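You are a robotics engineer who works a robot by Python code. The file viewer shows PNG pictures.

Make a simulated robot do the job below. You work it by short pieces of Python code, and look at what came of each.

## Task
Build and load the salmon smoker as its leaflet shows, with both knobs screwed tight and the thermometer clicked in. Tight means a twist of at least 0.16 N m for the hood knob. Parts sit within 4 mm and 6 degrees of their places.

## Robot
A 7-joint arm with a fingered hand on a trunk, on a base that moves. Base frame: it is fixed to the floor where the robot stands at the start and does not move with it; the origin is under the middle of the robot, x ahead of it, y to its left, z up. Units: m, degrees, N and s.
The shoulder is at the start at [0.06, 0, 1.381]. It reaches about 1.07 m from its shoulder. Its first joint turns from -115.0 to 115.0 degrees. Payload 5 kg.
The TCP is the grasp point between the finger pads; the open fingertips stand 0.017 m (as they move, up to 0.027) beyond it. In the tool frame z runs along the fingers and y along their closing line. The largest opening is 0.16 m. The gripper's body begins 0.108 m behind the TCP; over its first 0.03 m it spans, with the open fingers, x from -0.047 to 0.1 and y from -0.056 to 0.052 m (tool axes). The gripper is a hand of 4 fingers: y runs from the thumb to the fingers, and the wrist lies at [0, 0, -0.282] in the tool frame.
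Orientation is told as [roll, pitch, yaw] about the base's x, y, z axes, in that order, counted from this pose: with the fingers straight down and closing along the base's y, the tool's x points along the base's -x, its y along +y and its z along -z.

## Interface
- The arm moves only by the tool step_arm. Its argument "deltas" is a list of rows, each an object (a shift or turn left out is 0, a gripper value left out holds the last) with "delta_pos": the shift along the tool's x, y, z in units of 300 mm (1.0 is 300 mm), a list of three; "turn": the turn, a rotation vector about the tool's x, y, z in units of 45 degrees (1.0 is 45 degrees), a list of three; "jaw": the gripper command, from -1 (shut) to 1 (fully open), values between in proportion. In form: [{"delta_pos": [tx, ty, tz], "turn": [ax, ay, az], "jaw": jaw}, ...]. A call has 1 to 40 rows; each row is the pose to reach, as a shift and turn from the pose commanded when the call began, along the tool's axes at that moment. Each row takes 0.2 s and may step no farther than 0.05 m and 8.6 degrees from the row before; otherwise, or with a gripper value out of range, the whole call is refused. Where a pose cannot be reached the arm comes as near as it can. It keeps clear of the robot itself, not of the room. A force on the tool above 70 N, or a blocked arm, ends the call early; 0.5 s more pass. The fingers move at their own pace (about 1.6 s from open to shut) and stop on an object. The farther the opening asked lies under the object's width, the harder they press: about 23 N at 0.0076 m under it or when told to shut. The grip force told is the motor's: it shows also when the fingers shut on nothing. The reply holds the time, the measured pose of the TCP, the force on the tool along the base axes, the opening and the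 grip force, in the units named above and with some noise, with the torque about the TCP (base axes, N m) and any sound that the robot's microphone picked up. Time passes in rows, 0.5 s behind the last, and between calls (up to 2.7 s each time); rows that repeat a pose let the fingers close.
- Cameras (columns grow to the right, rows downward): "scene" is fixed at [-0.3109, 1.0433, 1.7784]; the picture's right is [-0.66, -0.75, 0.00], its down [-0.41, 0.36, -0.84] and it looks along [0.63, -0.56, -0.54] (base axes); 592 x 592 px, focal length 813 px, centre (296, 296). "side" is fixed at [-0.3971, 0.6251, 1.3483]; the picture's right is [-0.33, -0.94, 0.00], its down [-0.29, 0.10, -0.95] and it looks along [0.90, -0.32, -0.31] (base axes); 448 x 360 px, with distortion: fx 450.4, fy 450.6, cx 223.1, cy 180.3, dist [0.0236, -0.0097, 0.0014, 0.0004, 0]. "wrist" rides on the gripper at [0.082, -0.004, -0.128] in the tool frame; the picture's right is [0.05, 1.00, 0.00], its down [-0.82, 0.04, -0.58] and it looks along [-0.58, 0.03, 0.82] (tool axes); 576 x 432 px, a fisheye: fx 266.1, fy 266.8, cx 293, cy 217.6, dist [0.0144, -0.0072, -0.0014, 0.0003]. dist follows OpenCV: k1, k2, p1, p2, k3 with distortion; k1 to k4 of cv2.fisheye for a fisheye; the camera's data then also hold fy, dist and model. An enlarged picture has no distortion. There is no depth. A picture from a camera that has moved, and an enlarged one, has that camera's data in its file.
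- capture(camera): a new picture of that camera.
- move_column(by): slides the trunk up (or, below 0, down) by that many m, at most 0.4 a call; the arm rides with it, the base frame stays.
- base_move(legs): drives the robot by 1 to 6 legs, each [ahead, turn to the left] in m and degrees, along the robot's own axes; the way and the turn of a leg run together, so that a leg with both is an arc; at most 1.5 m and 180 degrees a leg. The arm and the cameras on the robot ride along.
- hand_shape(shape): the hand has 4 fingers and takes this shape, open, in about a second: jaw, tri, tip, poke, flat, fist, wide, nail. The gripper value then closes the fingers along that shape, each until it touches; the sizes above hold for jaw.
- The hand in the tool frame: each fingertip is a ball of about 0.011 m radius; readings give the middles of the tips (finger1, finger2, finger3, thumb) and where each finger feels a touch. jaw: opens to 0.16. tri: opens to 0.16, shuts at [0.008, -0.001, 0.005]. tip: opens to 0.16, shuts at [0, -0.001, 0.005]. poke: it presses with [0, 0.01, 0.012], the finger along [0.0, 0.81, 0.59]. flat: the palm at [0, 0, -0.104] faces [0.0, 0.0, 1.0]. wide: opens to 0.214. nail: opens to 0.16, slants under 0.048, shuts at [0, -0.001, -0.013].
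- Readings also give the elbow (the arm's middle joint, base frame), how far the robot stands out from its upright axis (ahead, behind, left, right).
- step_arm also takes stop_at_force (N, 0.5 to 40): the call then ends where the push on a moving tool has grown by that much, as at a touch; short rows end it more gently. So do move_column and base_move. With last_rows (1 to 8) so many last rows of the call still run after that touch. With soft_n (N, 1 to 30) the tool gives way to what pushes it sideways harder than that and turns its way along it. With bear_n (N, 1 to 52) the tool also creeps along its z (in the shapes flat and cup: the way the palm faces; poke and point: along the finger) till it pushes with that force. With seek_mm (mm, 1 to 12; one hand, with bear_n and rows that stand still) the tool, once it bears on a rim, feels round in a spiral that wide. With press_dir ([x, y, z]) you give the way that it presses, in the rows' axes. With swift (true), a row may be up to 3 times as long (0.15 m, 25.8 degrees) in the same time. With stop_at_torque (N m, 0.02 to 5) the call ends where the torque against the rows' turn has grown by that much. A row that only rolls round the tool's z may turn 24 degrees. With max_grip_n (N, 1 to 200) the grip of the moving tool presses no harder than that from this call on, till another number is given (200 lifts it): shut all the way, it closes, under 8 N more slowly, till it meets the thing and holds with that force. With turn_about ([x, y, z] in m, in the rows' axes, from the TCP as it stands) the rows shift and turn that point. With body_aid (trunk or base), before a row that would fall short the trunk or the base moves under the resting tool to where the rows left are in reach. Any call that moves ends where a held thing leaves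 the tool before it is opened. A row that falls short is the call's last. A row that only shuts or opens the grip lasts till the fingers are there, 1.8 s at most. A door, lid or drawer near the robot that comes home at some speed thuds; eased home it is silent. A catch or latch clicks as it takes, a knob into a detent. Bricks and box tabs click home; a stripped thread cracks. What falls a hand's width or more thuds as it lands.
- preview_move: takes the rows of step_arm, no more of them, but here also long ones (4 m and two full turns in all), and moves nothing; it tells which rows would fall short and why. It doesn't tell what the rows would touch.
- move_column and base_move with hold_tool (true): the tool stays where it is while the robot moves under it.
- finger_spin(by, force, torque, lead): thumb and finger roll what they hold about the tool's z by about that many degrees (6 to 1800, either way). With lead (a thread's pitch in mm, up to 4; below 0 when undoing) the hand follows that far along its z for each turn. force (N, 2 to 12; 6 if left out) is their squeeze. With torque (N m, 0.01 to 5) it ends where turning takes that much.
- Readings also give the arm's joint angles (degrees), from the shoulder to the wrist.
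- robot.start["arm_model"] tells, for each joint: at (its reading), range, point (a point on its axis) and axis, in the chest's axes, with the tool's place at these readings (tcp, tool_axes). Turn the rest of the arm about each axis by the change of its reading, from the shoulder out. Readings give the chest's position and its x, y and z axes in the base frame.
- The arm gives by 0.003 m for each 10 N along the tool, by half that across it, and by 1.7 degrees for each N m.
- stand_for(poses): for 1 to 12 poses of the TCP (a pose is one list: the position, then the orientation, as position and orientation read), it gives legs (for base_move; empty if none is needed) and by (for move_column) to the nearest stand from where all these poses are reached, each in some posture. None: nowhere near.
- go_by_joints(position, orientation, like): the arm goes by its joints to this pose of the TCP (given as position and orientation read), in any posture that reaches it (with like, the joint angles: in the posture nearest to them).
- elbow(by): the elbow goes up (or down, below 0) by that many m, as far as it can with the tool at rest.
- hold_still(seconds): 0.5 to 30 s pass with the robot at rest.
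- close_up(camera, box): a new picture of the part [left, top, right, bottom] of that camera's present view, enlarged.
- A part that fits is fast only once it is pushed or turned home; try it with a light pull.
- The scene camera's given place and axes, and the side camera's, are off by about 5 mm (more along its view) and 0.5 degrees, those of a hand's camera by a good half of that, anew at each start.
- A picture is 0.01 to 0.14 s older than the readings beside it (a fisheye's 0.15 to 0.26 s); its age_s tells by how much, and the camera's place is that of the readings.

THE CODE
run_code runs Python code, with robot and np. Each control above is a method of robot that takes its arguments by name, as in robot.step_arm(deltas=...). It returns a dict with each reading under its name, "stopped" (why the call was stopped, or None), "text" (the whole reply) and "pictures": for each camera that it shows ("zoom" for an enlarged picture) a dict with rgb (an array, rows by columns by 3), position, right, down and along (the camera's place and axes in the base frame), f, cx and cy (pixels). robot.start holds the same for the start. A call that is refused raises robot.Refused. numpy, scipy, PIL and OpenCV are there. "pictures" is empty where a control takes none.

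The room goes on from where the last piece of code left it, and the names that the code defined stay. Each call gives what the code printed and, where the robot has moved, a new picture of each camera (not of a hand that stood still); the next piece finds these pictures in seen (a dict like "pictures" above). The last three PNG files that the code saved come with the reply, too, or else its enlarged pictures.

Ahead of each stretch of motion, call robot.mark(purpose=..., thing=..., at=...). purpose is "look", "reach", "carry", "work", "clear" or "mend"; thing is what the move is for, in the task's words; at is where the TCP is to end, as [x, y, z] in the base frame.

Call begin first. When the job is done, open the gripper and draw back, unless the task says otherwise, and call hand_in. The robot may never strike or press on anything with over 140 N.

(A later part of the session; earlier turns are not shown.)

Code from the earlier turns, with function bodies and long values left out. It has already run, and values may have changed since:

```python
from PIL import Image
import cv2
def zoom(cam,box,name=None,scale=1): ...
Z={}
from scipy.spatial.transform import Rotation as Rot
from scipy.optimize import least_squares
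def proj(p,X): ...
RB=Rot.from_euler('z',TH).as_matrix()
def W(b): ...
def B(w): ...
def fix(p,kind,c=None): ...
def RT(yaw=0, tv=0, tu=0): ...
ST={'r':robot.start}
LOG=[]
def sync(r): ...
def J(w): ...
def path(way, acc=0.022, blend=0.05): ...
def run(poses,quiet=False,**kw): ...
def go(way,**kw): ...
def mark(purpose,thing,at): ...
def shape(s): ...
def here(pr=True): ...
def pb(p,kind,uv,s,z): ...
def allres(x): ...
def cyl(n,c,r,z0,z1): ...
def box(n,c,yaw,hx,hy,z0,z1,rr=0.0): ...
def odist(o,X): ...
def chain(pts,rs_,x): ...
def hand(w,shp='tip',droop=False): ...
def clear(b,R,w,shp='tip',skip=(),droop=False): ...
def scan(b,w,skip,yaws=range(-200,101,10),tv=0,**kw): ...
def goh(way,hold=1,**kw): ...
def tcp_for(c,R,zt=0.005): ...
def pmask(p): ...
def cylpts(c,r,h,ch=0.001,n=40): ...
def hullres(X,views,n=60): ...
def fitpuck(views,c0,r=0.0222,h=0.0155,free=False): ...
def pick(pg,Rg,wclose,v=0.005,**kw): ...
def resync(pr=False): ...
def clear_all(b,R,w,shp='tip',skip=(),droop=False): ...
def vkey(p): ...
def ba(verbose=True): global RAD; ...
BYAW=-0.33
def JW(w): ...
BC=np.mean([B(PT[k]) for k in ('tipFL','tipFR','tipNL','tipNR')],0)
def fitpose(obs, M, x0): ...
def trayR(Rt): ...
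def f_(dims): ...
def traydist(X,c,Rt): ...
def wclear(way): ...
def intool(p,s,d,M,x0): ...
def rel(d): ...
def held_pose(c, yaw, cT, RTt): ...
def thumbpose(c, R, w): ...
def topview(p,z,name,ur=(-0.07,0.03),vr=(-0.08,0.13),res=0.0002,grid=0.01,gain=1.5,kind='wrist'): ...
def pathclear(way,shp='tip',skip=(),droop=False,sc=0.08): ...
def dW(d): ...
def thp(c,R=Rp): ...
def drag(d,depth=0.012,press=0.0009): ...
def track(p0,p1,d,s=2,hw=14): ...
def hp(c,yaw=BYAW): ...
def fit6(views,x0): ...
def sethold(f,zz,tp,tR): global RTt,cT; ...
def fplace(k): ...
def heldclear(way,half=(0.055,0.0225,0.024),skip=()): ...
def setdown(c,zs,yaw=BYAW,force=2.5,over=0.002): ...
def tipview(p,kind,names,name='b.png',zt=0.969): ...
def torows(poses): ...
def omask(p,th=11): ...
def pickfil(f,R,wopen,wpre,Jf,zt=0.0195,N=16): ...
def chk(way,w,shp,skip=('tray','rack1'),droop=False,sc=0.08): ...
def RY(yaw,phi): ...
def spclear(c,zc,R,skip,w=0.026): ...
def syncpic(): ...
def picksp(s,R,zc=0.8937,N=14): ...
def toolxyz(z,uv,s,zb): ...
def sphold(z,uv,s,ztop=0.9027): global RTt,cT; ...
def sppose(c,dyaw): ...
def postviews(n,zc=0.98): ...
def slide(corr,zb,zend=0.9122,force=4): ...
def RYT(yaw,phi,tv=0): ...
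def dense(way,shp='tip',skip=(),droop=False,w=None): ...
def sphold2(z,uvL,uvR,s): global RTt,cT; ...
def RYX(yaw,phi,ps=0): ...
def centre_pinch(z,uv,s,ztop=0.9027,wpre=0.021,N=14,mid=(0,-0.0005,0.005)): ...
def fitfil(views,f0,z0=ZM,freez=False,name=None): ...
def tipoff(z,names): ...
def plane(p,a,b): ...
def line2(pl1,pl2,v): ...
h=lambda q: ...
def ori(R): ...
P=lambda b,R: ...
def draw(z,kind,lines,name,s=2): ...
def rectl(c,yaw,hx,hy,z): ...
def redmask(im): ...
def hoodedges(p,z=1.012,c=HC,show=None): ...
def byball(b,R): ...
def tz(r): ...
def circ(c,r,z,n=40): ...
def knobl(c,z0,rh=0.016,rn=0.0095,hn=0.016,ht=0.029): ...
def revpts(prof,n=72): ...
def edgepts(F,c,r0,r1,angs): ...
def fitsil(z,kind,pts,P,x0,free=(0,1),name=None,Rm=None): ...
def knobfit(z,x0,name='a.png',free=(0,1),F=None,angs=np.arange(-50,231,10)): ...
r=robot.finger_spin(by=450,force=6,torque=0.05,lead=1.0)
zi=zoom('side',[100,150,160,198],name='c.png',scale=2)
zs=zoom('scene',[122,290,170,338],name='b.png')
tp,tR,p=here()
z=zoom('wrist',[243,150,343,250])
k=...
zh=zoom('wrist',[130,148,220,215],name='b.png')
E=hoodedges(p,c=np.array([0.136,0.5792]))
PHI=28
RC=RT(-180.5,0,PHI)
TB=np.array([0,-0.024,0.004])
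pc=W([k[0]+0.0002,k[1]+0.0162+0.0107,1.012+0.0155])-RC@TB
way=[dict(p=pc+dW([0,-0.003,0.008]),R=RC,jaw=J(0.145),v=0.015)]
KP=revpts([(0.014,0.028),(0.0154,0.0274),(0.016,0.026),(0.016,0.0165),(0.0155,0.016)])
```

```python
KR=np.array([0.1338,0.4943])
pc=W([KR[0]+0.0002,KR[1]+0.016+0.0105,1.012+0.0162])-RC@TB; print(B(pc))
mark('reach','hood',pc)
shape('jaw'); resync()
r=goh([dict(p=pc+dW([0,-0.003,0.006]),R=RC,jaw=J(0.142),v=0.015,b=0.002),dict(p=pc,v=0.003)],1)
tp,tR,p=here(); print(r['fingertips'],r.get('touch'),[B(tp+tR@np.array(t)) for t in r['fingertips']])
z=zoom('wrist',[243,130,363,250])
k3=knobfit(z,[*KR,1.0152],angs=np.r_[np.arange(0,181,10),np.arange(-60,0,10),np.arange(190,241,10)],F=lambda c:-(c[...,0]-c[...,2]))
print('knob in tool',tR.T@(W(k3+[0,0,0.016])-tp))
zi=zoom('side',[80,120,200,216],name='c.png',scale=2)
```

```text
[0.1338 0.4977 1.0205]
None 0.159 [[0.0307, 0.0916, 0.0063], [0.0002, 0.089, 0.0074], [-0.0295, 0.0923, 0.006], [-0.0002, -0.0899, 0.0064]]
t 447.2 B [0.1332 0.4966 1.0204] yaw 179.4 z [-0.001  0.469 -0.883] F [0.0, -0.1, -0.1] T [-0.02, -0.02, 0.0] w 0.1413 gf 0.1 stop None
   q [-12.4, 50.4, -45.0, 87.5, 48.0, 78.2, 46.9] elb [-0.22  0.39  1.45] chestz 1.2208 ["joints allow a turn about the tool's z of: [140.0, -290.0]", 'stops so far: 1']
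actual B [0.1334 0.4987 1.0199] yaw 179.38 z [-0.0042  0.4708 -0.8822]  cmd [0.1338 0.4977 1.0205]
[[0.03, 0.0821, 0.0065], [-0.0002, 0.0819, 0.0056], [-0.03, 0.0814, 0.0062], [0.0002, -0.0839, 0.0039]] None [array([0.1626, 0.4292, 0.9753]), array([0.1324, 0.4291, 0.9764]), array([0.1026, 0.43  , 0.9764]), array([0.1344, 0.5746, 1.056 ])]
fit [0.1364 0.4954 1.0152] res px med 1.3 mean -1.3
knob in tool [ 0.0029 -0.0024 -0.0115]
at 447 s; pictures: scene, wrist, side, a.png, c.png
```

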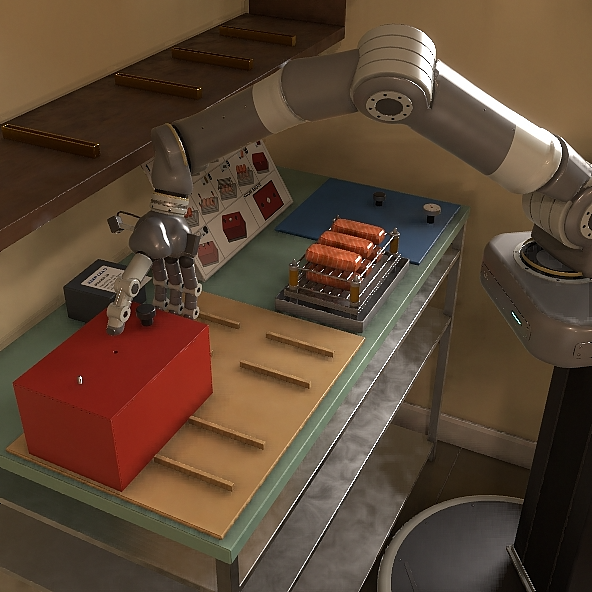

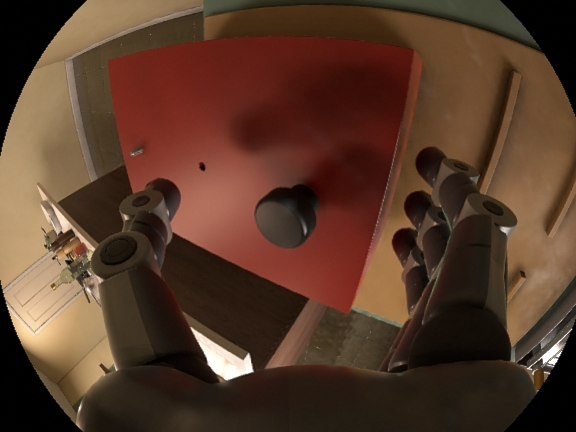

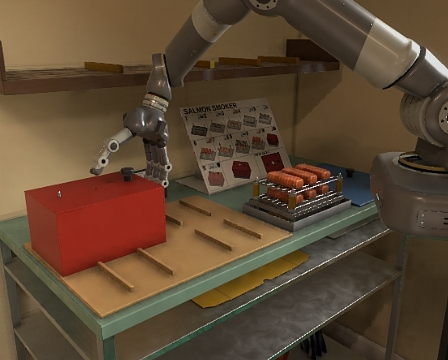

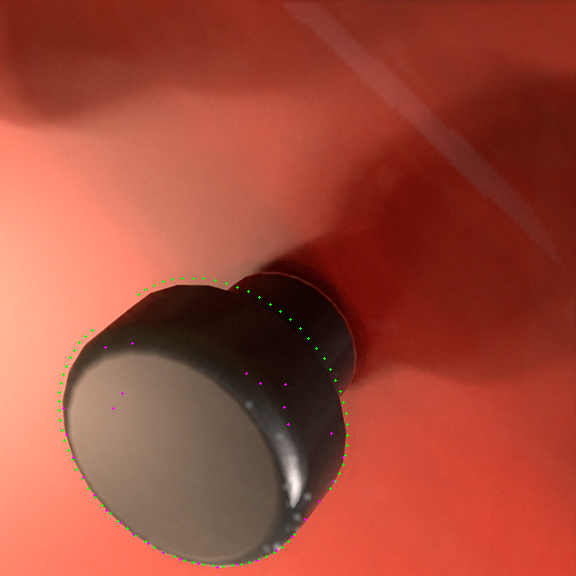

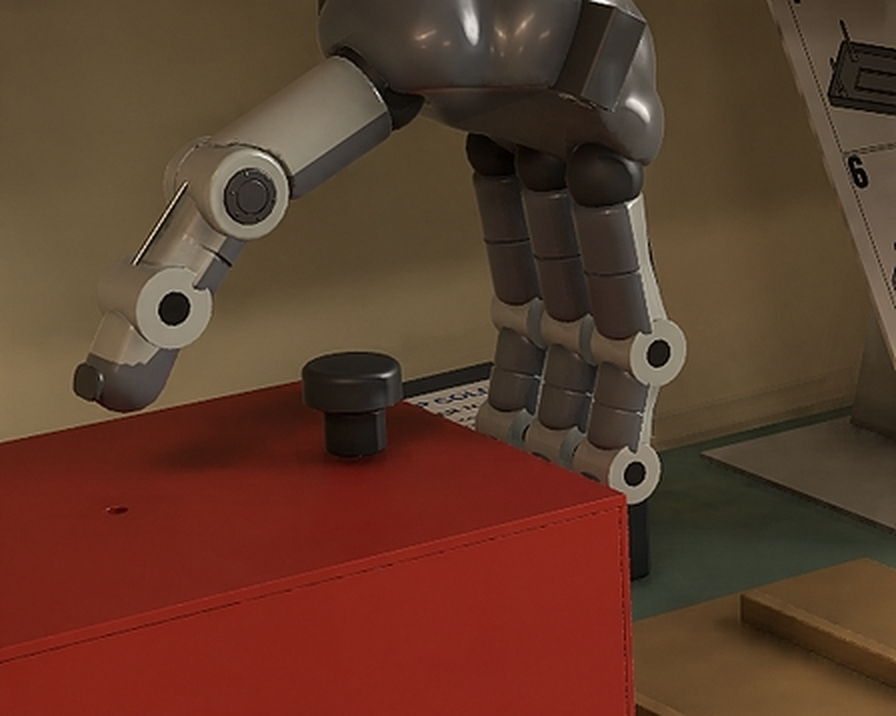

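```python
HX,HYL,HH=0.090,0.130,0.144
HV=np.array([[sx*HX,sy*HYL,h] for h in (0,HH) for sx,sy in ((1,1),(1,-1),(-1,-1),(-1,1))])
def hoodX(x,P=HV): return Rot.from_euler('xyz',x[3:],degrees=True).apply(P)+x[:3]*0.001
def redF(rgb):
    c=rgb.astype(np.float32)+4; return cv2.GaussianBlur(np.log(c[...,0]/c[...,1]),(0,0),0.8)
def hoodobs(z,kind,x,rng):
    q=fix(z,kind); F=redF(z['rgb']); uv=proj(q,W(hoodX(x))); idx=cv2.convexHull(uv.astype(np.float32),returnPoints=False)[:,0]; cen=uv.mean(0); out=[]
    H_,W_=F.shape
    for a,b in zip(idx,np.roll(idx,-1)):
        e=uv[b]-uv[a]; L=np.linalg.norm(e); n=np.array([e[1],-e[0]])/L; n*=np.sign(n@(uv[a]-cen))
        for t in np.linspace(0.06,0.94,max(3,int(L/8))):
            c0=uv[a]+e*t; s=np.arange(-rng,rng,0.25); P=(c0+s[:,None]*n).astype(np.float32)
            if (P<2).any() or (P[:,0]>W_-3).any() or (P[:,1]>H_-3).any(): continue
            v=cv2.remap(F,P[None,:,0],P[None,:,1],cv2.INTER_LINEAR)[0]; g=np.gradient(v); k=g.argmin()
            if k<8 or k>len(s)-9: continue
            vi,vo=v[k-8],v[k+8]
            if vi<0.95 or vi-vo<0.35 or vo>0.9: continue
            # edge at half of the green rise
            G=cv2.remap(z['rgb'][...,1].astype(np.float32),P[None,:,0],P[None,:,1],cv2.INTER_LINEAR)[0][k-8:k+9]
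            if G[-1]-G[0]>12: kk=k-8+np.interp(0.5*(G[0]+G[-1]),np.maximum.accumulate(G),np.arange(17))
            else: kk=k
            out.append((a,b,*(c0+np.interp(kk,np.arange(len(s)),s)*n)))
    return q,np.array(out)
def hoodfit(views,x0,rngs=(14,6,4),names=None,free=range(6)):
    x=np.array(x0,float); free=list(free)
    for rng in rngs:
        O=[hoodobs(z,kind,x,rng) for z,kind in views]
        def res(d):
            y=x.copy(); y[free]+=d; X=W(hoodX(y)); out=[]
            for q,o in O:
                if len(o)==0: continue
                uv=proj(q,X); a=uv[o[:,0].astype(int)]; e=uv[o[:,1].astype(int)]-a; d_=o[:,2:]-a
                out.append((e[:,0]*d_[:,1]-e[:,1]*d_[:,0])/np.linalg.norm(e,axis=1)*1000*((X.mean(0)-q['position'])@q['along'])/q['f'])
            return np.concatenate(out)
        rr=least_squares(res,np.zeros(len(free)),loss='cauchy',f_scale=0.15*rng**0.8,jac=lambda d:np.stack([(res(d+0.01*e)-res(d-0.01*e))/0.02 for e in np.eye(len(free))],1)); x[free]+=rr.x
    print('hood mm/deg',np.round(x,2),'n',[len(o) for q,o in O],'med %.2f'%np.median(np.abs(rr.fun)))
    if names:
        for (z,kind),(q,o),nm in zip(views,O,names):
            im=np.clip(z['rgb']*1.4,0,255).astype(np.uint8).copy(); uv=proj(q,W(hoodX(x)))
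            for u_,v_ in uv: cv2.drawMarker(im,(int(round(u_)),int(round(v_))),(0,255,0),cv2.MARKER_CROSS,7,1)
            for u_,v_ in o[:,2:]: im[int(round(v_)),int(round(u_))]=(0,255,255)
            Image.fromarray(im).save(nm)
    return x
def hoodviews(x,m=14):
    out=[]
    for kind,(Wd,Ht) in (('scene',(592,592)),('side',(448,360))):
        uv=proj(fix(robot.start['pictures'][kind],kind),W(hoodX(np.array(x,float)))); lo=np.maximum(uv.min(0)-m,0); hi=np.minimum(uv.max(0)+m,[Wd,Ht])
        out.append((zoom(kind,[*lo,*hi]),kind))
    return out
x0=np.array([136,580,868,0,0,-0.6]); V=hoodviews(x0); xh0=hoodfit(V,x0,names=['a.png','b.png'])
pts=np.array([(63,405),(66,440),(82,480),(110,515),(150,547),(190,562),(230,567),(270,554),(310,520),(335,480),(346,436),(342,408),(70,368),(88,342),(120,315),(152,294),(190,285),(220,288)],float)
k3=fitsil(z,'wrist',pts,KP,[*KR,1.0152],(0,1,2),'c.png'); k2=fitsil(z,'wrist',pts,KP,[*KR,1.0152],(0,1))
print('knob in tool',tR.T@(W(k3+[0,0,0.016])-tp),tR.T@(W(k2+[0,0,0.016])-tp))
```

```text
hood mm/deg [136.42 579.76 868.08   0.24   0.17  -0.47] n [182, 71] med 0.24
fit [0.1346 0.4961 1.0138] res px med 0.5 mean 0.2
fit [0.1357 0.4951 1.0152] res px med 1.3 mean -1.3
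knob in tool [ 0.0011 -0.0023 -0.0099] [ 0.0022 -0.0022 -0.0116]
at 447 s; pictures: a.png, b.png, c.png
```

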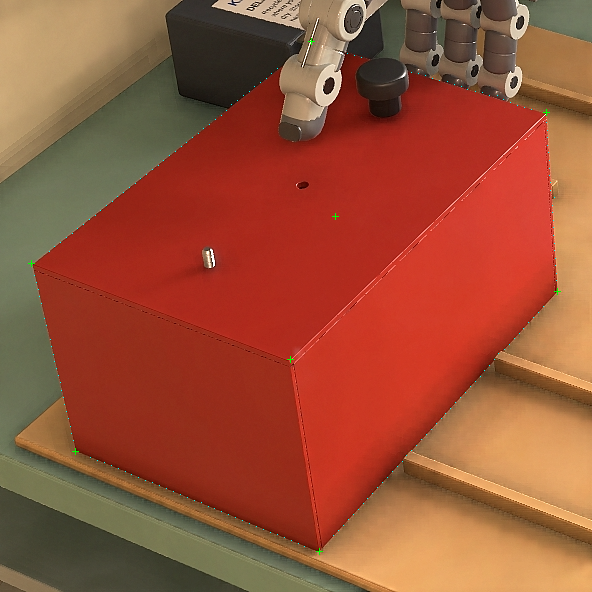

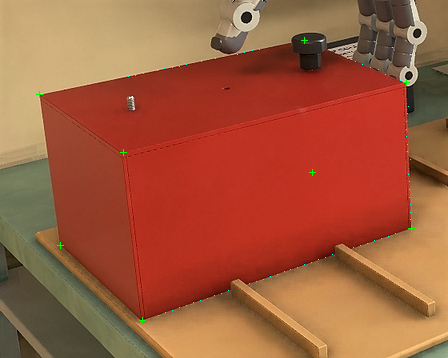

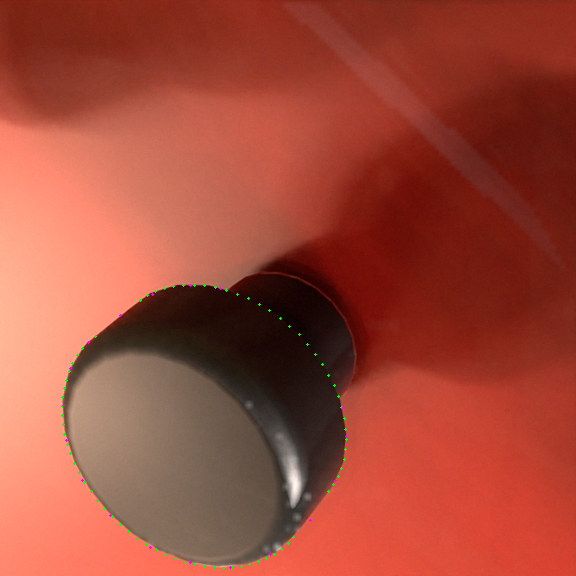

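```python
def hoodobs(z,kind,x,rng):
    q=fix(z,kind); F=redF(z['rgb']); uv=proj(q,W(hoodX(x))); idx=cv2.convexHull(uv.astype(np.float32),returnPoints=False)[:,0]; cen=uv.mean(0); out=[]
    H_,W_=F.shape; lvl=np.median(F[max(0,int(cen[1])-20):int(cen[1])+20,max(0,int(cen[0])-20):int(cen[0])+20]); Gr=z['rgb'][...,1].astype(np.float32)
    for a,b in zip(idx,np.roll(idx,-1)):
        e=uv[b]-uv[a]; L=np.linalg.norm(e); n=np.array([e[1],-e[0]])/L; n*=np.sign(n@(uv[a]-cen))
        for t in np.linspace(0.06,0.94,max(3,int(L/8))):
            c0=uv[a]+e*t; s=np.arange(-rng-3,rng+3,0.25); P=(c0+s[:,None]*n).astype(np.float32)
            if (P<2).any() or (P[:,0]>W_-3).any() or (P[:,1]>H_-3).any(): continue
            v=cv2.remap(F,P[None,:,0],P[None,:,1],cv2.INTER_LINEAR)[0]; k=np.gradient(v).argmin()
            if k<10 or k>len(s)-11: continue
            vi,vo=v[k-10],v[k+10]
            if vi<0.6*lvl or vi-vo<0.25 or vo>0.65*lvl: continue
            G=cv2.remap(Gr,P[None,:,0],P[None,:,1],cv2.INTER_LINEAR)[0][k-10:k+11]
            kk=k-10+np.interp(0.5*(G[0]+G[-1]),np.maximum.accumulate(G),np.arange(21)) if G[-1]-G[0]>12 else k
            out.append((a,b,*(c0+np.interp(kk,np.arange(len(s)),s)*n)))
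    return q,np.array(out)
xh0=hoodfit(V,x0)
p1=rel([0.001,0,0.001])
r=run([(p1,ST['R'],J(0.13)),(p1,ST['R'],-1),(p1,ST['R'],-1),(p1,ST['R'],-1)],max_grip_n=17)
tp,tR,p=here(); print(r['fingertips'],r.get('touch'),np.round(RB.T@np.array(r['contact_force']),1),np.round(RB.T@np.array(r['ft_torque']),2))
zi=zoom('side',[95,140,165,196],name='c.png',scale=2)
V=hoodviews(xh0); xh=hoodfit(V,xh0)
```

```text
hood mm/deg [136.36 579.82 868.11   0.18   0.17  -0.52] n [184, 113] med 0.24
t 453.3 B [0.1353 0.4967 1.0201] yaw 179.4 z [-0.001  0.469 -0.883] F [1.7, -1.3, -0.6] T [-0.06, 0.0, 0.01] w 0.0832 gf 5.3 stop None
   q [-12.4, 50.5, -44.9, 87.3, 48.0, 78.2, 46.9] elb [-0.22  0.38  1.44] chestz 1.2208 ['mean force: [0.75, -2.15, -1.04]', 'touch: [[0.0307, 0.0464, 0.0105], [0.0002, 0.0461, 0.0105], [-0.03, 0.0441, 0.0103], -]', "joints allow a turn about the tool's z of: [140.0, -290.0]", 'stops so far: 1']
actual B [0.1341 0.497  1.0201] yaw 179.40 z [-0.0049  0.4696 -0.8829]  cmd [0.1348 0.4982 1.0196]
[[0.0303, 0.0539, 0.006], [0.0007, 0.0537, 0.0058], [-0.0295, 0.0536, 0.0061], [0.0003, -0.0514, 0.0037]] [[0.0307, 0.0464, 0.0105], [0.0002, 0.0461, 0.0105], [-0.03, 0.0441, 0.0103], None] [ 1.1 -1.9 -0.6] [-0.06  0.02  0.01]
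hood mm/deg [136.82 597.88 867.89   0.26   0.09  -0.51] n [188, 106] med 0.23
at 456 s; pictures: scene, wrist, side, c.png
```

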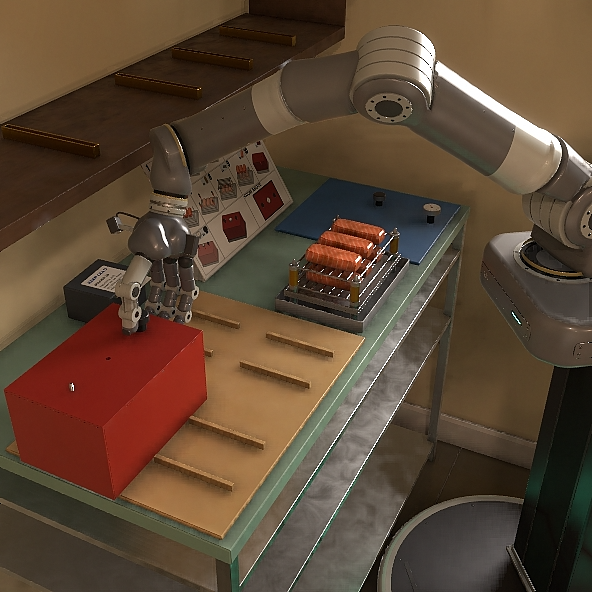

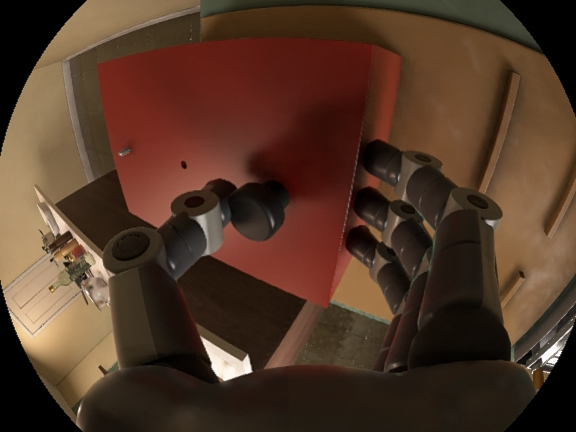

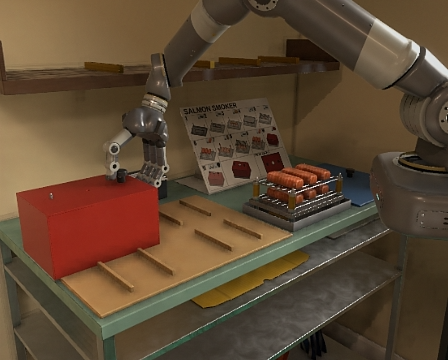

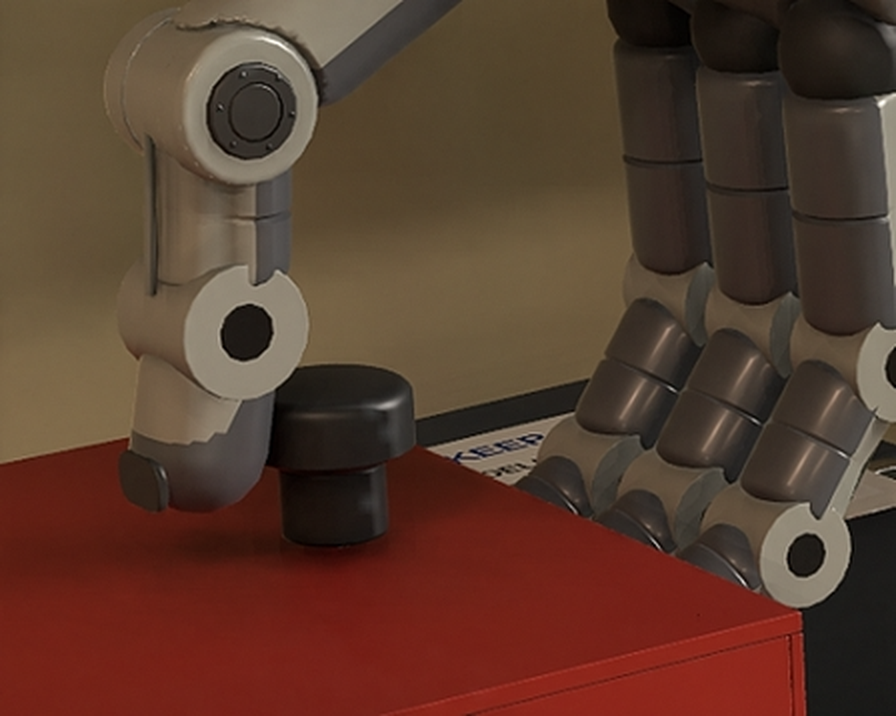

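```python
r=robot.hold_still(seconds=0.5); LOG.append(r); ST['r']=r; print(r['fingertips'],r.get('touch'),r['gripper_force'],r.get('mean force'),r['ft_torque'])
PHI=20; RC=RT(-180.55,0,PHI)
pc=W([0.1350,0.4961,1.0155])
mark('mend','hood',pc)
r=run([(ST['p'],ST['R'],J(0.092))])
r=goh([dict(p=pc,R=RC,jaw=J(0.080),v=0.008)],1)
tp,tR,p=here(); print(r['fingertips'],r.get('touch'),[B(tp+tR@np.array(t)) for t in r['fingertips']])
z=zoom('wrist',[223,150,343,270],name='a.png')
zi=zoom('side',[95,140,165,196],name='c.png',scale=2)
V=hoodviews(xh); xh=hoodfit(V,xh)
```

```text
[[0.0302, 0.0466, 0.006], [-0.0006, 0.0461, 0.0063], [-0.0299, 0.0457, 0.0062], [-0.0011, -0.0437, 0.0036]] [[0.0295, 0.0387, 0.0102], [-0.0008, 0.0389, 0.0098], [-0.0303, 0.0396, 0.0096], [0.0002, -0.0365, -0.0074]] 16.9 [0.44, -0.54, -0.86] [-0.32, -0.13, -0.03]
t 460.3 B [0.1351 0.4971 1.0203] yaw 179.3 z [-0.001  0.469 -0.883] F [-0.2, 0.4, -0.8] T [0.02, 0.02, -0.01] w 0.0923 gf 0.0 stop None
   q [-12.4, 50.5, -44.9, 87.3, 48.1, 78.2, 46.9] elb [-0.22  0.38  1.44] chestz 1.2208 ['mean force: [-0.07, -0.4, -0.34]', "joints allow a turn about the tool's z of: [140.0, -290.0]", 'stops so far: 1']
t 462.0 B [0.1362 0.4954 1.0162] yaw 179.6 z [ 0.001  0.342 -0.94 ] F [-0.5, -0.5, -0.3] T [0.0, 0.01, -0.03] w 0.0802 gf 0.1 stop None
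   q [-16.3, 52.4, -48.5, 84.3, 42.0, 77.8, 54.0] elb [-0.23  0.4   1.44] chestz 1.2208 ["joints allow a turn about the tool's z of: [140.0, -290.0]", 'stops so far: 1']
actual B [0.1349 0.4968 1.0169] yaw 179.58 z [ 0.0005  0.3429 -0.9394]  cmd [0.135  0.4961 1.0155]
[[0.0295, 0.0506, 0.0069], [0.0008, 0.0521, 0.006], [-0.0299, 0.0516, 0.0062], [0.0001, -0.0525, 0.004]] None [array([0.164 , 0.4514, 0.993 ]), array([0.1353, 0.4499, 0.9934]), array([0.1046, 0.4506, 0.9934]), array([0.1353, 0.5475, 1.0312])]
hood mm/deg [136.8  597.89 867.9    0.26   0.11  -0.51] n [188, 103] med 0.24
at 462 s; pictures: scene, wrist, side, a.png, c.png
```

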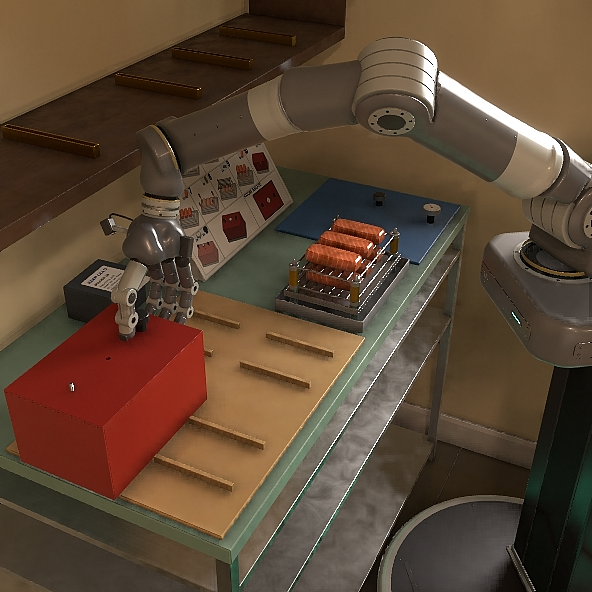

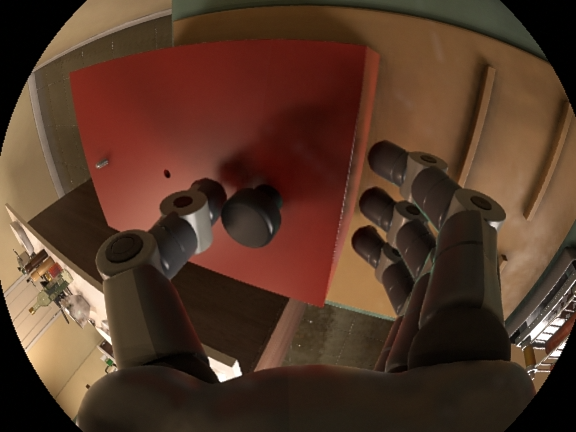

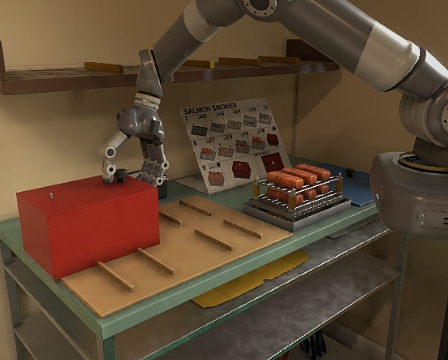

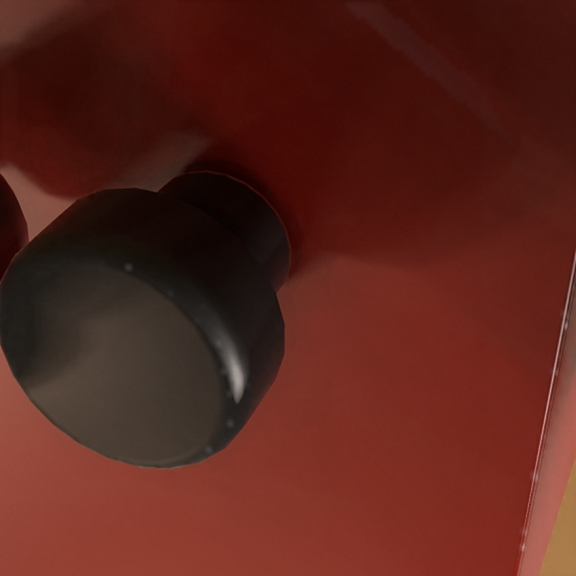

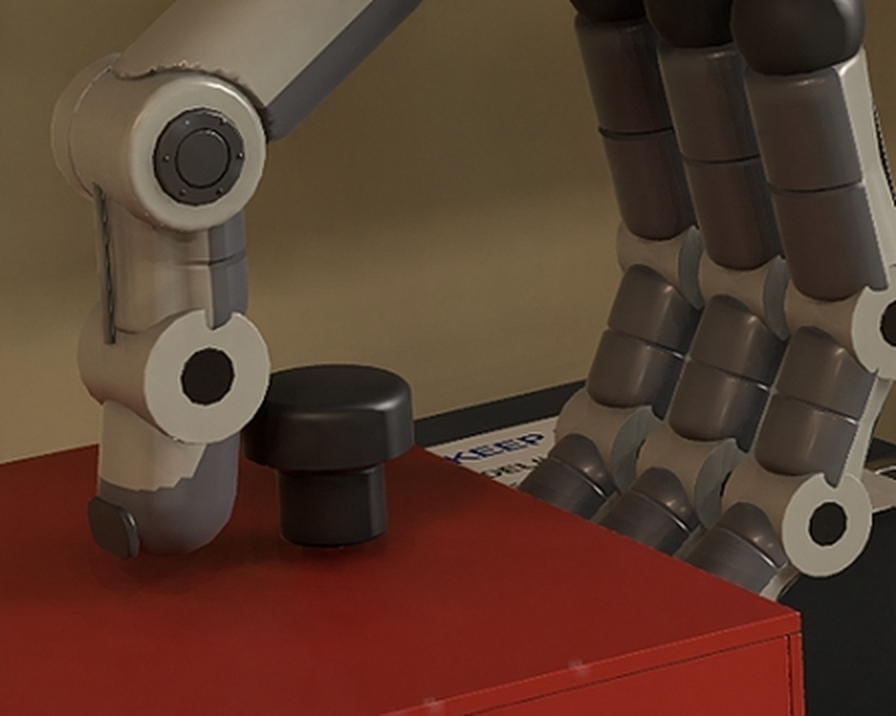

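```python
p1=ST['p']+dW([0,0,-0.0008])
r=run([(p1,ST['R'],J(0.072)),(p1,ST['R'],-1),(p1,ST['R'],-1)],max_grip_n=200)
def rep(r): print(r['clock'],np.round(B(np.array(r['position'])),4),'F',np.round(RB.T@np.array(r['contact_force']),1),'T',np.round(RB.T@np.array(r['ft_torque']),2),r['gripper_force'],'f',r['fingertips'][1],'t',r['fingertips'][3],'touch',(r.get('touch') or [None]*4)[1::2],r['stopped'])
rep(r)
V=hoodviews(xh); xh=hoodfit(V,xh)
mark('carry','hood',W([BC[0],BC[1]-0.10,1.012]))
pg=ST['p'].copy(); t0=tz(r)
for k_ in range(1,4):
    r=run([(pg+dW([0,0,0.003*k_]),RT(-180.55,0,PHI+1.0*k_),-1)],quiet=True); rep(r); t1=tz(r)
    V=hoodviews(xh); xh=hoodfit(V,xh)
    if None in t1 or max(a-b for a,b in zip(t1,t0))>4: break
zi=zoom('side',[95,140,165,196],name='c.png',scale=2)
```

```text
t 468.0 B [0.136  0.4968 1.0145] yaw 179.4 z [ 0.002  0.332 -0.943] F [-1.2, 2.9, -0.9] T [-0.28, -0.11, -0.02] w 0.0625 gf 23.0 stop None
   q [-16.6, 52.7, -48.7, 84.0, 41.7, 77.7, 54.5] elb [-0.23  0.41  1.43] chestz 1.2208 ['mean force: [-0.78, 2.51, -0.03]', 'touch: [[0.0303, 0.0348, 0.0087], [-0.0003, 0.0352, 0.0089], [-0.03, 0.0349, 0.0089], [0.0001, -0.0333, -0.0055]]', "joints allow a turn about the tool's z of: [140.0, -290.0]", 'stops so far: 1']
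468.0 [0.136  0.4968 1.0145] F [ 0.   3.1 -0.9] T [-0.3   0.01 -0.02] 23.0 f [0.0, 0.0424, 0.0056] t [0.0001, -0.0405, 0.0031] touch [[-0.0003, 0.0352, 0.0089], [0.0001, -0.0333, -0.0055]] None
hood mm/deg [136.63 596.65 867.89   0.27   0.14  -0.48] n [185, 92] med 0.25
469.9 [0.1357 0.4955 1.0149] F [-0.5  0.1 -4.2] T [-0.62 -0.09  0.  ] 23.1 f [0.0, 0.0424, 0.0056] t [0.0001, -0.0405, 0.0031] touch [[0.0, 0.0348, 0.0084], [0.0006, -0.0338, -0.0045]] None
hood mm/deg [136.87 595.62 868.04   0.28   0.17  -0.42] n [189, 105] med 0.28
472.2 [0.1363 0.4949 1.0176] F [-0.1  0.  -9.3] T [-0.85 -0.01  0.03] 23.2 f [0.0, 0.0424, 0.0056] t [0.0003, -0.0421, 0.0039] touch [[-0.0004, 0.0348, 0.0095], [0.0004, -0.0342, -0.0039]] None
hood mm/deg [137.42 595.54 868.99   0.08   0.03  -0.44] n [188, 110] med 0.27
474.3 [0.1362 0.496  1.0214] F [-0.  -0.9 -8.2] T [-0.82  0.02 -0.01] 23.6 f [0.0, 0.0424, 0.0056] t [0.0003, -0.0421, 0.0039] touch [[-0.0004, 0.0351, 0.0092], [0.0003, -0.0359, -0.0031]] None
hood mm/deg [137.76 596.74 872.95   0.7   -0.14  -0.48] n [188, 97] med 0.23
at 476 s; pictures: scene, wrist, side, c.png
```

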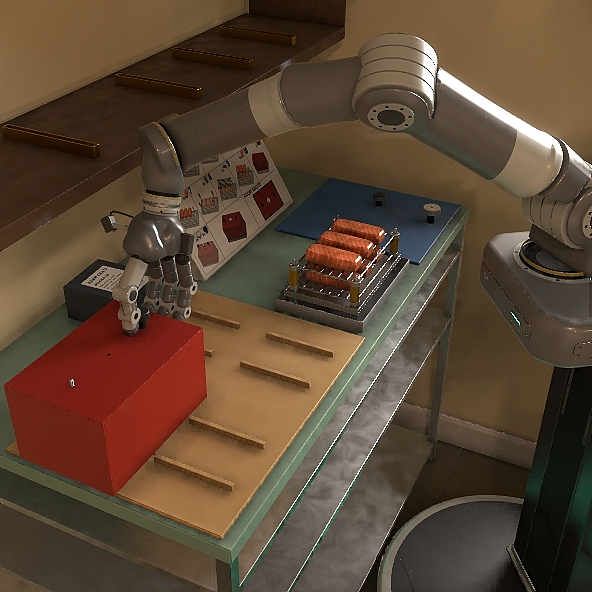

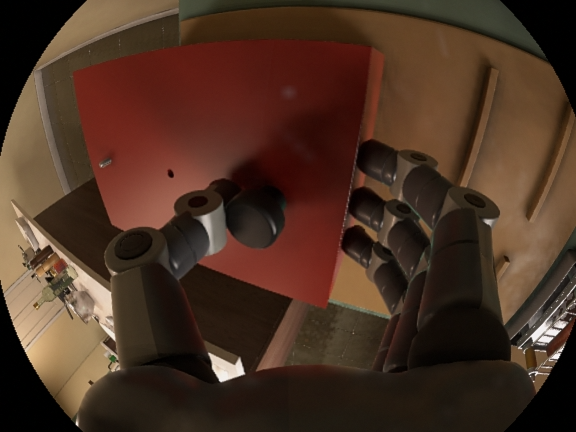

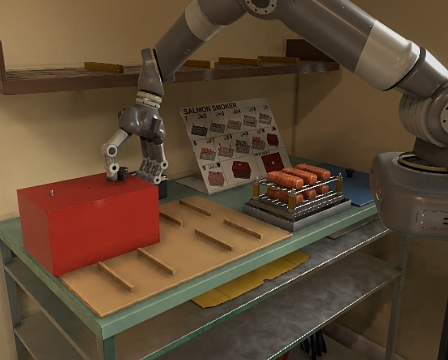

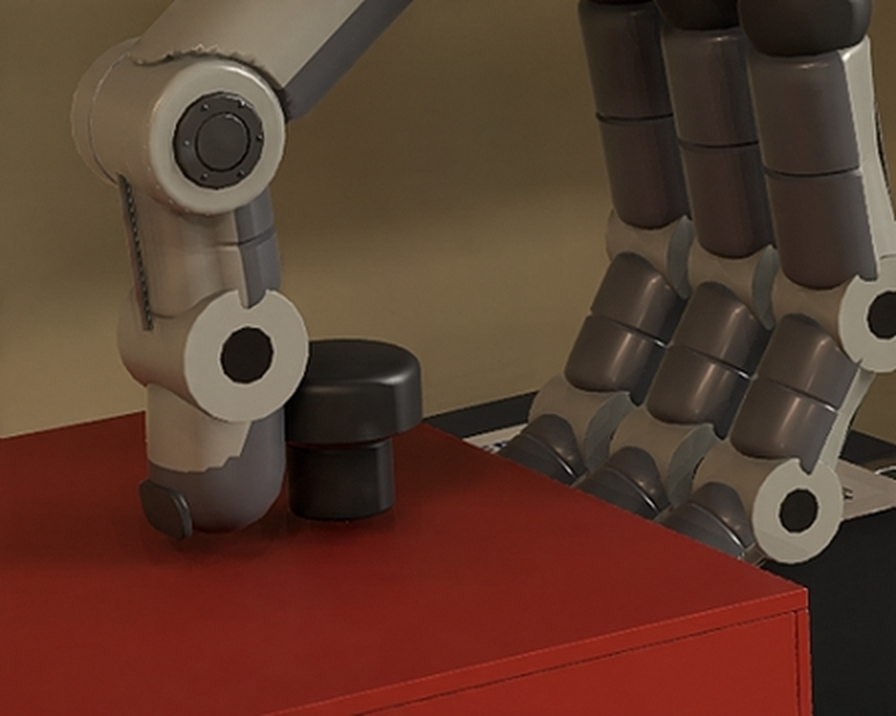

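```python
zs,zi=Z['stack_sc'],Z['stack_si']
def crop(z,kind,c,lines,half=45,s=5):
    q=fix(z,kind); x,y=proj(q,W(np.array(c)))[0]; x0,y0=int(x)-half,int(y)-half
    im=np.array(Image.fromarray(z['rgb']).crop((x0,y0,x0+2*half,y0+2*half)).resize((2*half*s,2*half*s),Image.BICUBIC)); im=np.clip(im*1.4,0,255).astype(np.uint8)
    for L,col in lines:
        L=np.array(L,float); X=np.concatenate([np.linspace(a,b,max(2,int(np.linalg.norm(a-b)/0.003))) for a,b in zip(L[:-1],L[1:])])
        for u_,v_ in (proj(q,W(X))-[x0,y0]+0.5)*s-0.5: cv2.circle(im,(int(round(u_)),int(round(v_))),1,col,-1)
    return im
rl=rectl(BC[:2],BYAW,0.094,0.133,0.8875); lines=[(rl,(0,255,0))]
Image.fromarray(np.vstack([np.hstack([crop(zs,'scene',rl[i],lines) for i in (0,3,2)]),np.hstack([crop(zi,'side',rl[i],lines,30,7)[:420,:420] for i in (0,3,2)]).repeat(1,0)[:, :1260].copy() if False else np.hstack([np.pad(crop(zi,'side',rl[i],lines,30,7),((0,30),(0,30),(0,0))) for i in (0,3,2)])])).save('a.png')
import time; t=time.time(); _=hoodfit(V,xh); print(time.time()-t)
```

```text
hood mm/deg [137.78 596.74 872.93   0.71  -0.14  -0.48] n [188, 97] med 0.26
0.1354372501373291
at 476 s; pictures: a.png
```

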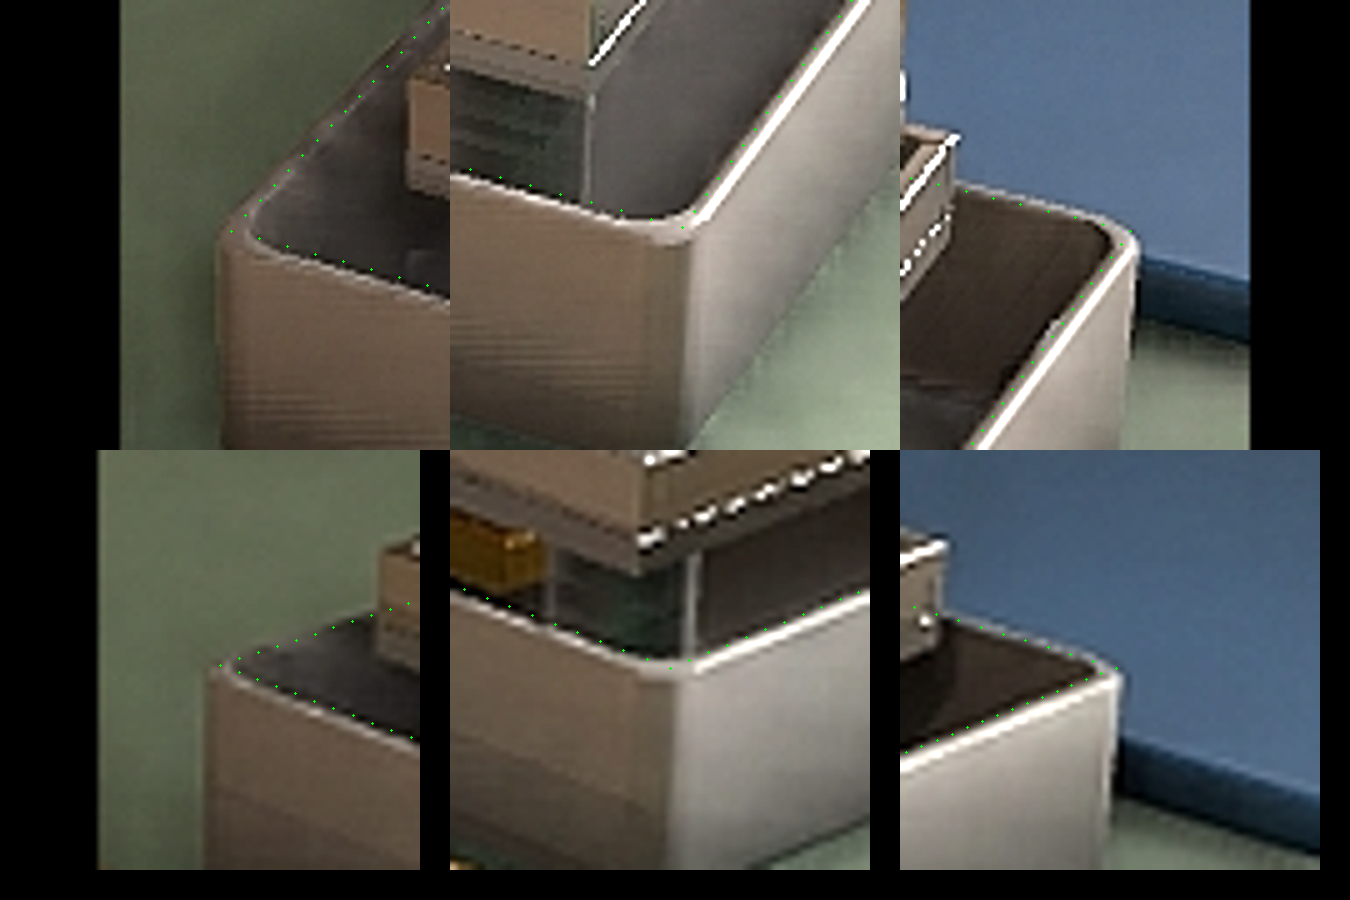

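```python
def tool_for(xc,xt):
    Rc=Rot.from_euler('xyz',xc[3:],degrees=True).as_matrix(); Rt=Rot.from_euler('xyz',xt[3:],degrees=True).as_matrix(); D=Rt@Rc.T
    return dict(p=W(D@(B(ST['p'])-np.array(xc[:3])*0.001)+np.array(xt[:3])*0.001),R=RB@D@RB.T@ST['R'])
TU,TV=BC[0]*1000,BC[1]*1000
T=lambda u,v,z,rx=0.5:np.array([u,v,z,rx,0.1,BYAW])
way=[dict(**tool_for(xh,T(135,595,902,1.0)),v=0.015,b=0.012),dict(**tool_for(xh,T(55,490,975,1.2)),b=0.06),dict(**tool_for(xh,T(-15,310,1003,1.4)),b=0.08),dict(**tool_for(xh,T(TU,TV+30,1001,1.6)),b=0.02),dict(**tool_for(xh,T(TU,TV,994,1.7)),v=0.02)]
mark('carry','hood',tool_for(xh,T(TU,TV,863))['p'])
r=go(way,quiet=True); rep(r)
xp=T(TU,TV,992,0.5); V1=hoodviews(xp,18); x1=hoodfit(V1,xp,rngs=(24,10,5))
ok=(not r['stopped']) and np.abs(x1[:2]-xp[:2]).max()<12 and abs(x1[2]-xp[2])<14 and np.abs(x1[3:]-xp[3:]).max()<4.5 and None not in tz(r)
if ok:
    way=[dict(**tool_for(x1,T(TU,TV,983,0.7)),v=0.006,b=0.004),dict(**tool_for(x1,T(TU,TV,897,1.0)),v=0.015)]
    r=go(way,quiet=True); rep(r)
    xp=T(TU,TV,896,0.5); V2=hoodviews(xp,14); x2=hoodfit(V2,xp,rngs=(14,6,4),names=['a.png','b.png'])
else: hoodfit(V1,x1,rngs=(5,),names=['a.png','b.png'])
```

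```text
481.4 [-0.0234 -0.0764  1.1388] F [-0.4  0.9 -8.2] T [-0.85  0.01  0.02] 23.0 f [0.0, 0.0424, 0.0056] t [0.0003, -0.0421, 0.0039] touch [[0.0, 0.0365, 0.0091], [-0.0001, -0.0348, -0.0042]] None
hood mm/deg [-23.29  27.44 992.23   1.95  -0.03  -0.18] n [151, 98] med 0.28
485.1 [-0.0223 -0.0749  1.045 ] F [-0.3  0.4 -9.2] T [-0.9 -0.   0. ] 23.1 f [0.0, 0.0424, 0.0056] t [0.0003, -0.0421, 0.0039] touch [[-0.0006, 0.0364, 0.009], [-0.0001, -0.034, -0.004]] None
hood mm/deg [-23.11  26.4  896.64   0.76   0.51  -0.43] n [186, 109] med 0.24
at 487 s; pictures: scene, wrist, side, a.png, b.png
```

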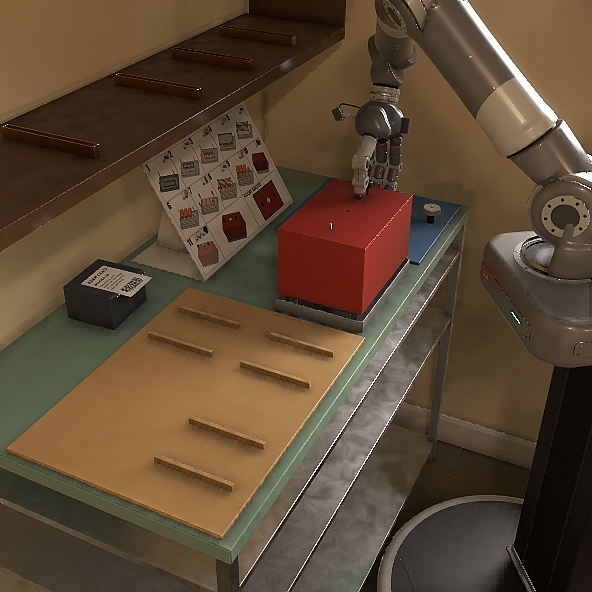

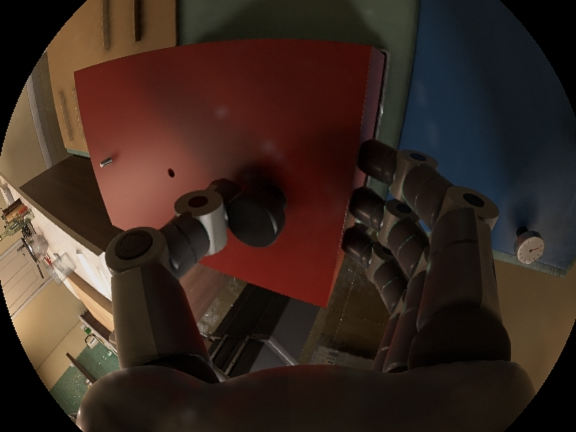

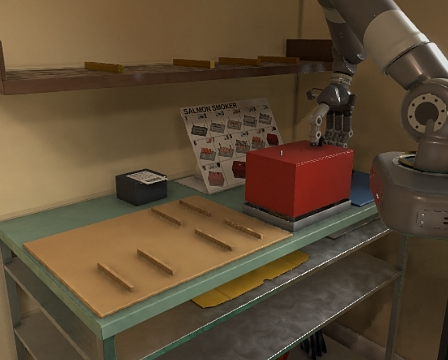

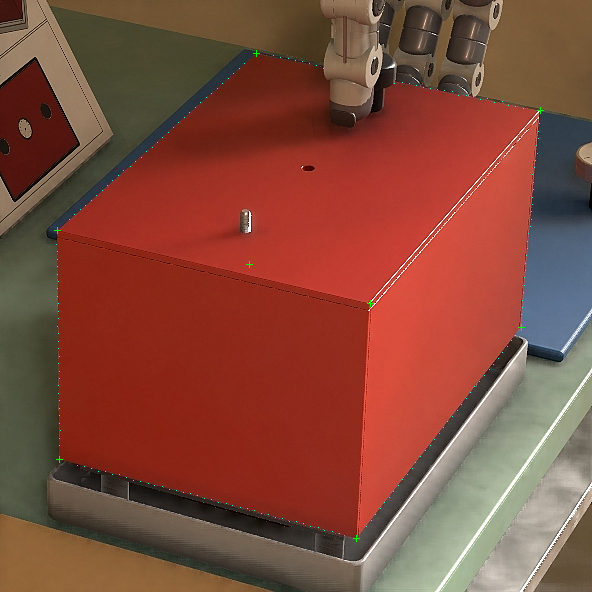

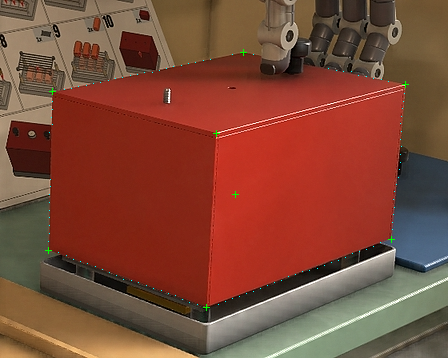

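```python
way=[dict(**tool_for(x2,T(TU,TV,891,0.4)),v=0.003,b=0.002),dict(**tool_for(x2,T(TU,TV,868,0.3)),v=0.005,b=0.001),dict(**tool_for(x2,T(TU,TV,858,0.2)),v=0.002)]
r=go(way,quiet=True,stop_at_force=5); rep(r)
xp=T(TU,TV,863,0.3); xp[2]=896.6+(B(np.array(r['position']))[2]-1.045)*1000
V3=hoodviews(xp,16); x3=hoodfit(V3,xp,rngs=(10,6,4),names=['a.png','b.png'])
```

```text
491.7 [-0.0237 -0.0721  1.0119] F [-1.3  0.6 -0.5] T [-0.7  -0.05  0.01] 23.2 f [0.0, 0.0424, 0.0056] t [0.0003, -0.0421, 0.0039] touch [[0.0008, 0.0351, 0.0094], [0.0002, -0.0334, -0.0042]] stopped in row 12: the force on the tool changed by as much as was asked; the commanded pose now lies on the row's line, as far along as the tool got
hood mm/deg [-23.68  28.61 863.55   0.07   0.14  -0.21] n [107, 55] med 0.21
at 493 s; pictures: scene, wrist, side, a.png, b.png
```

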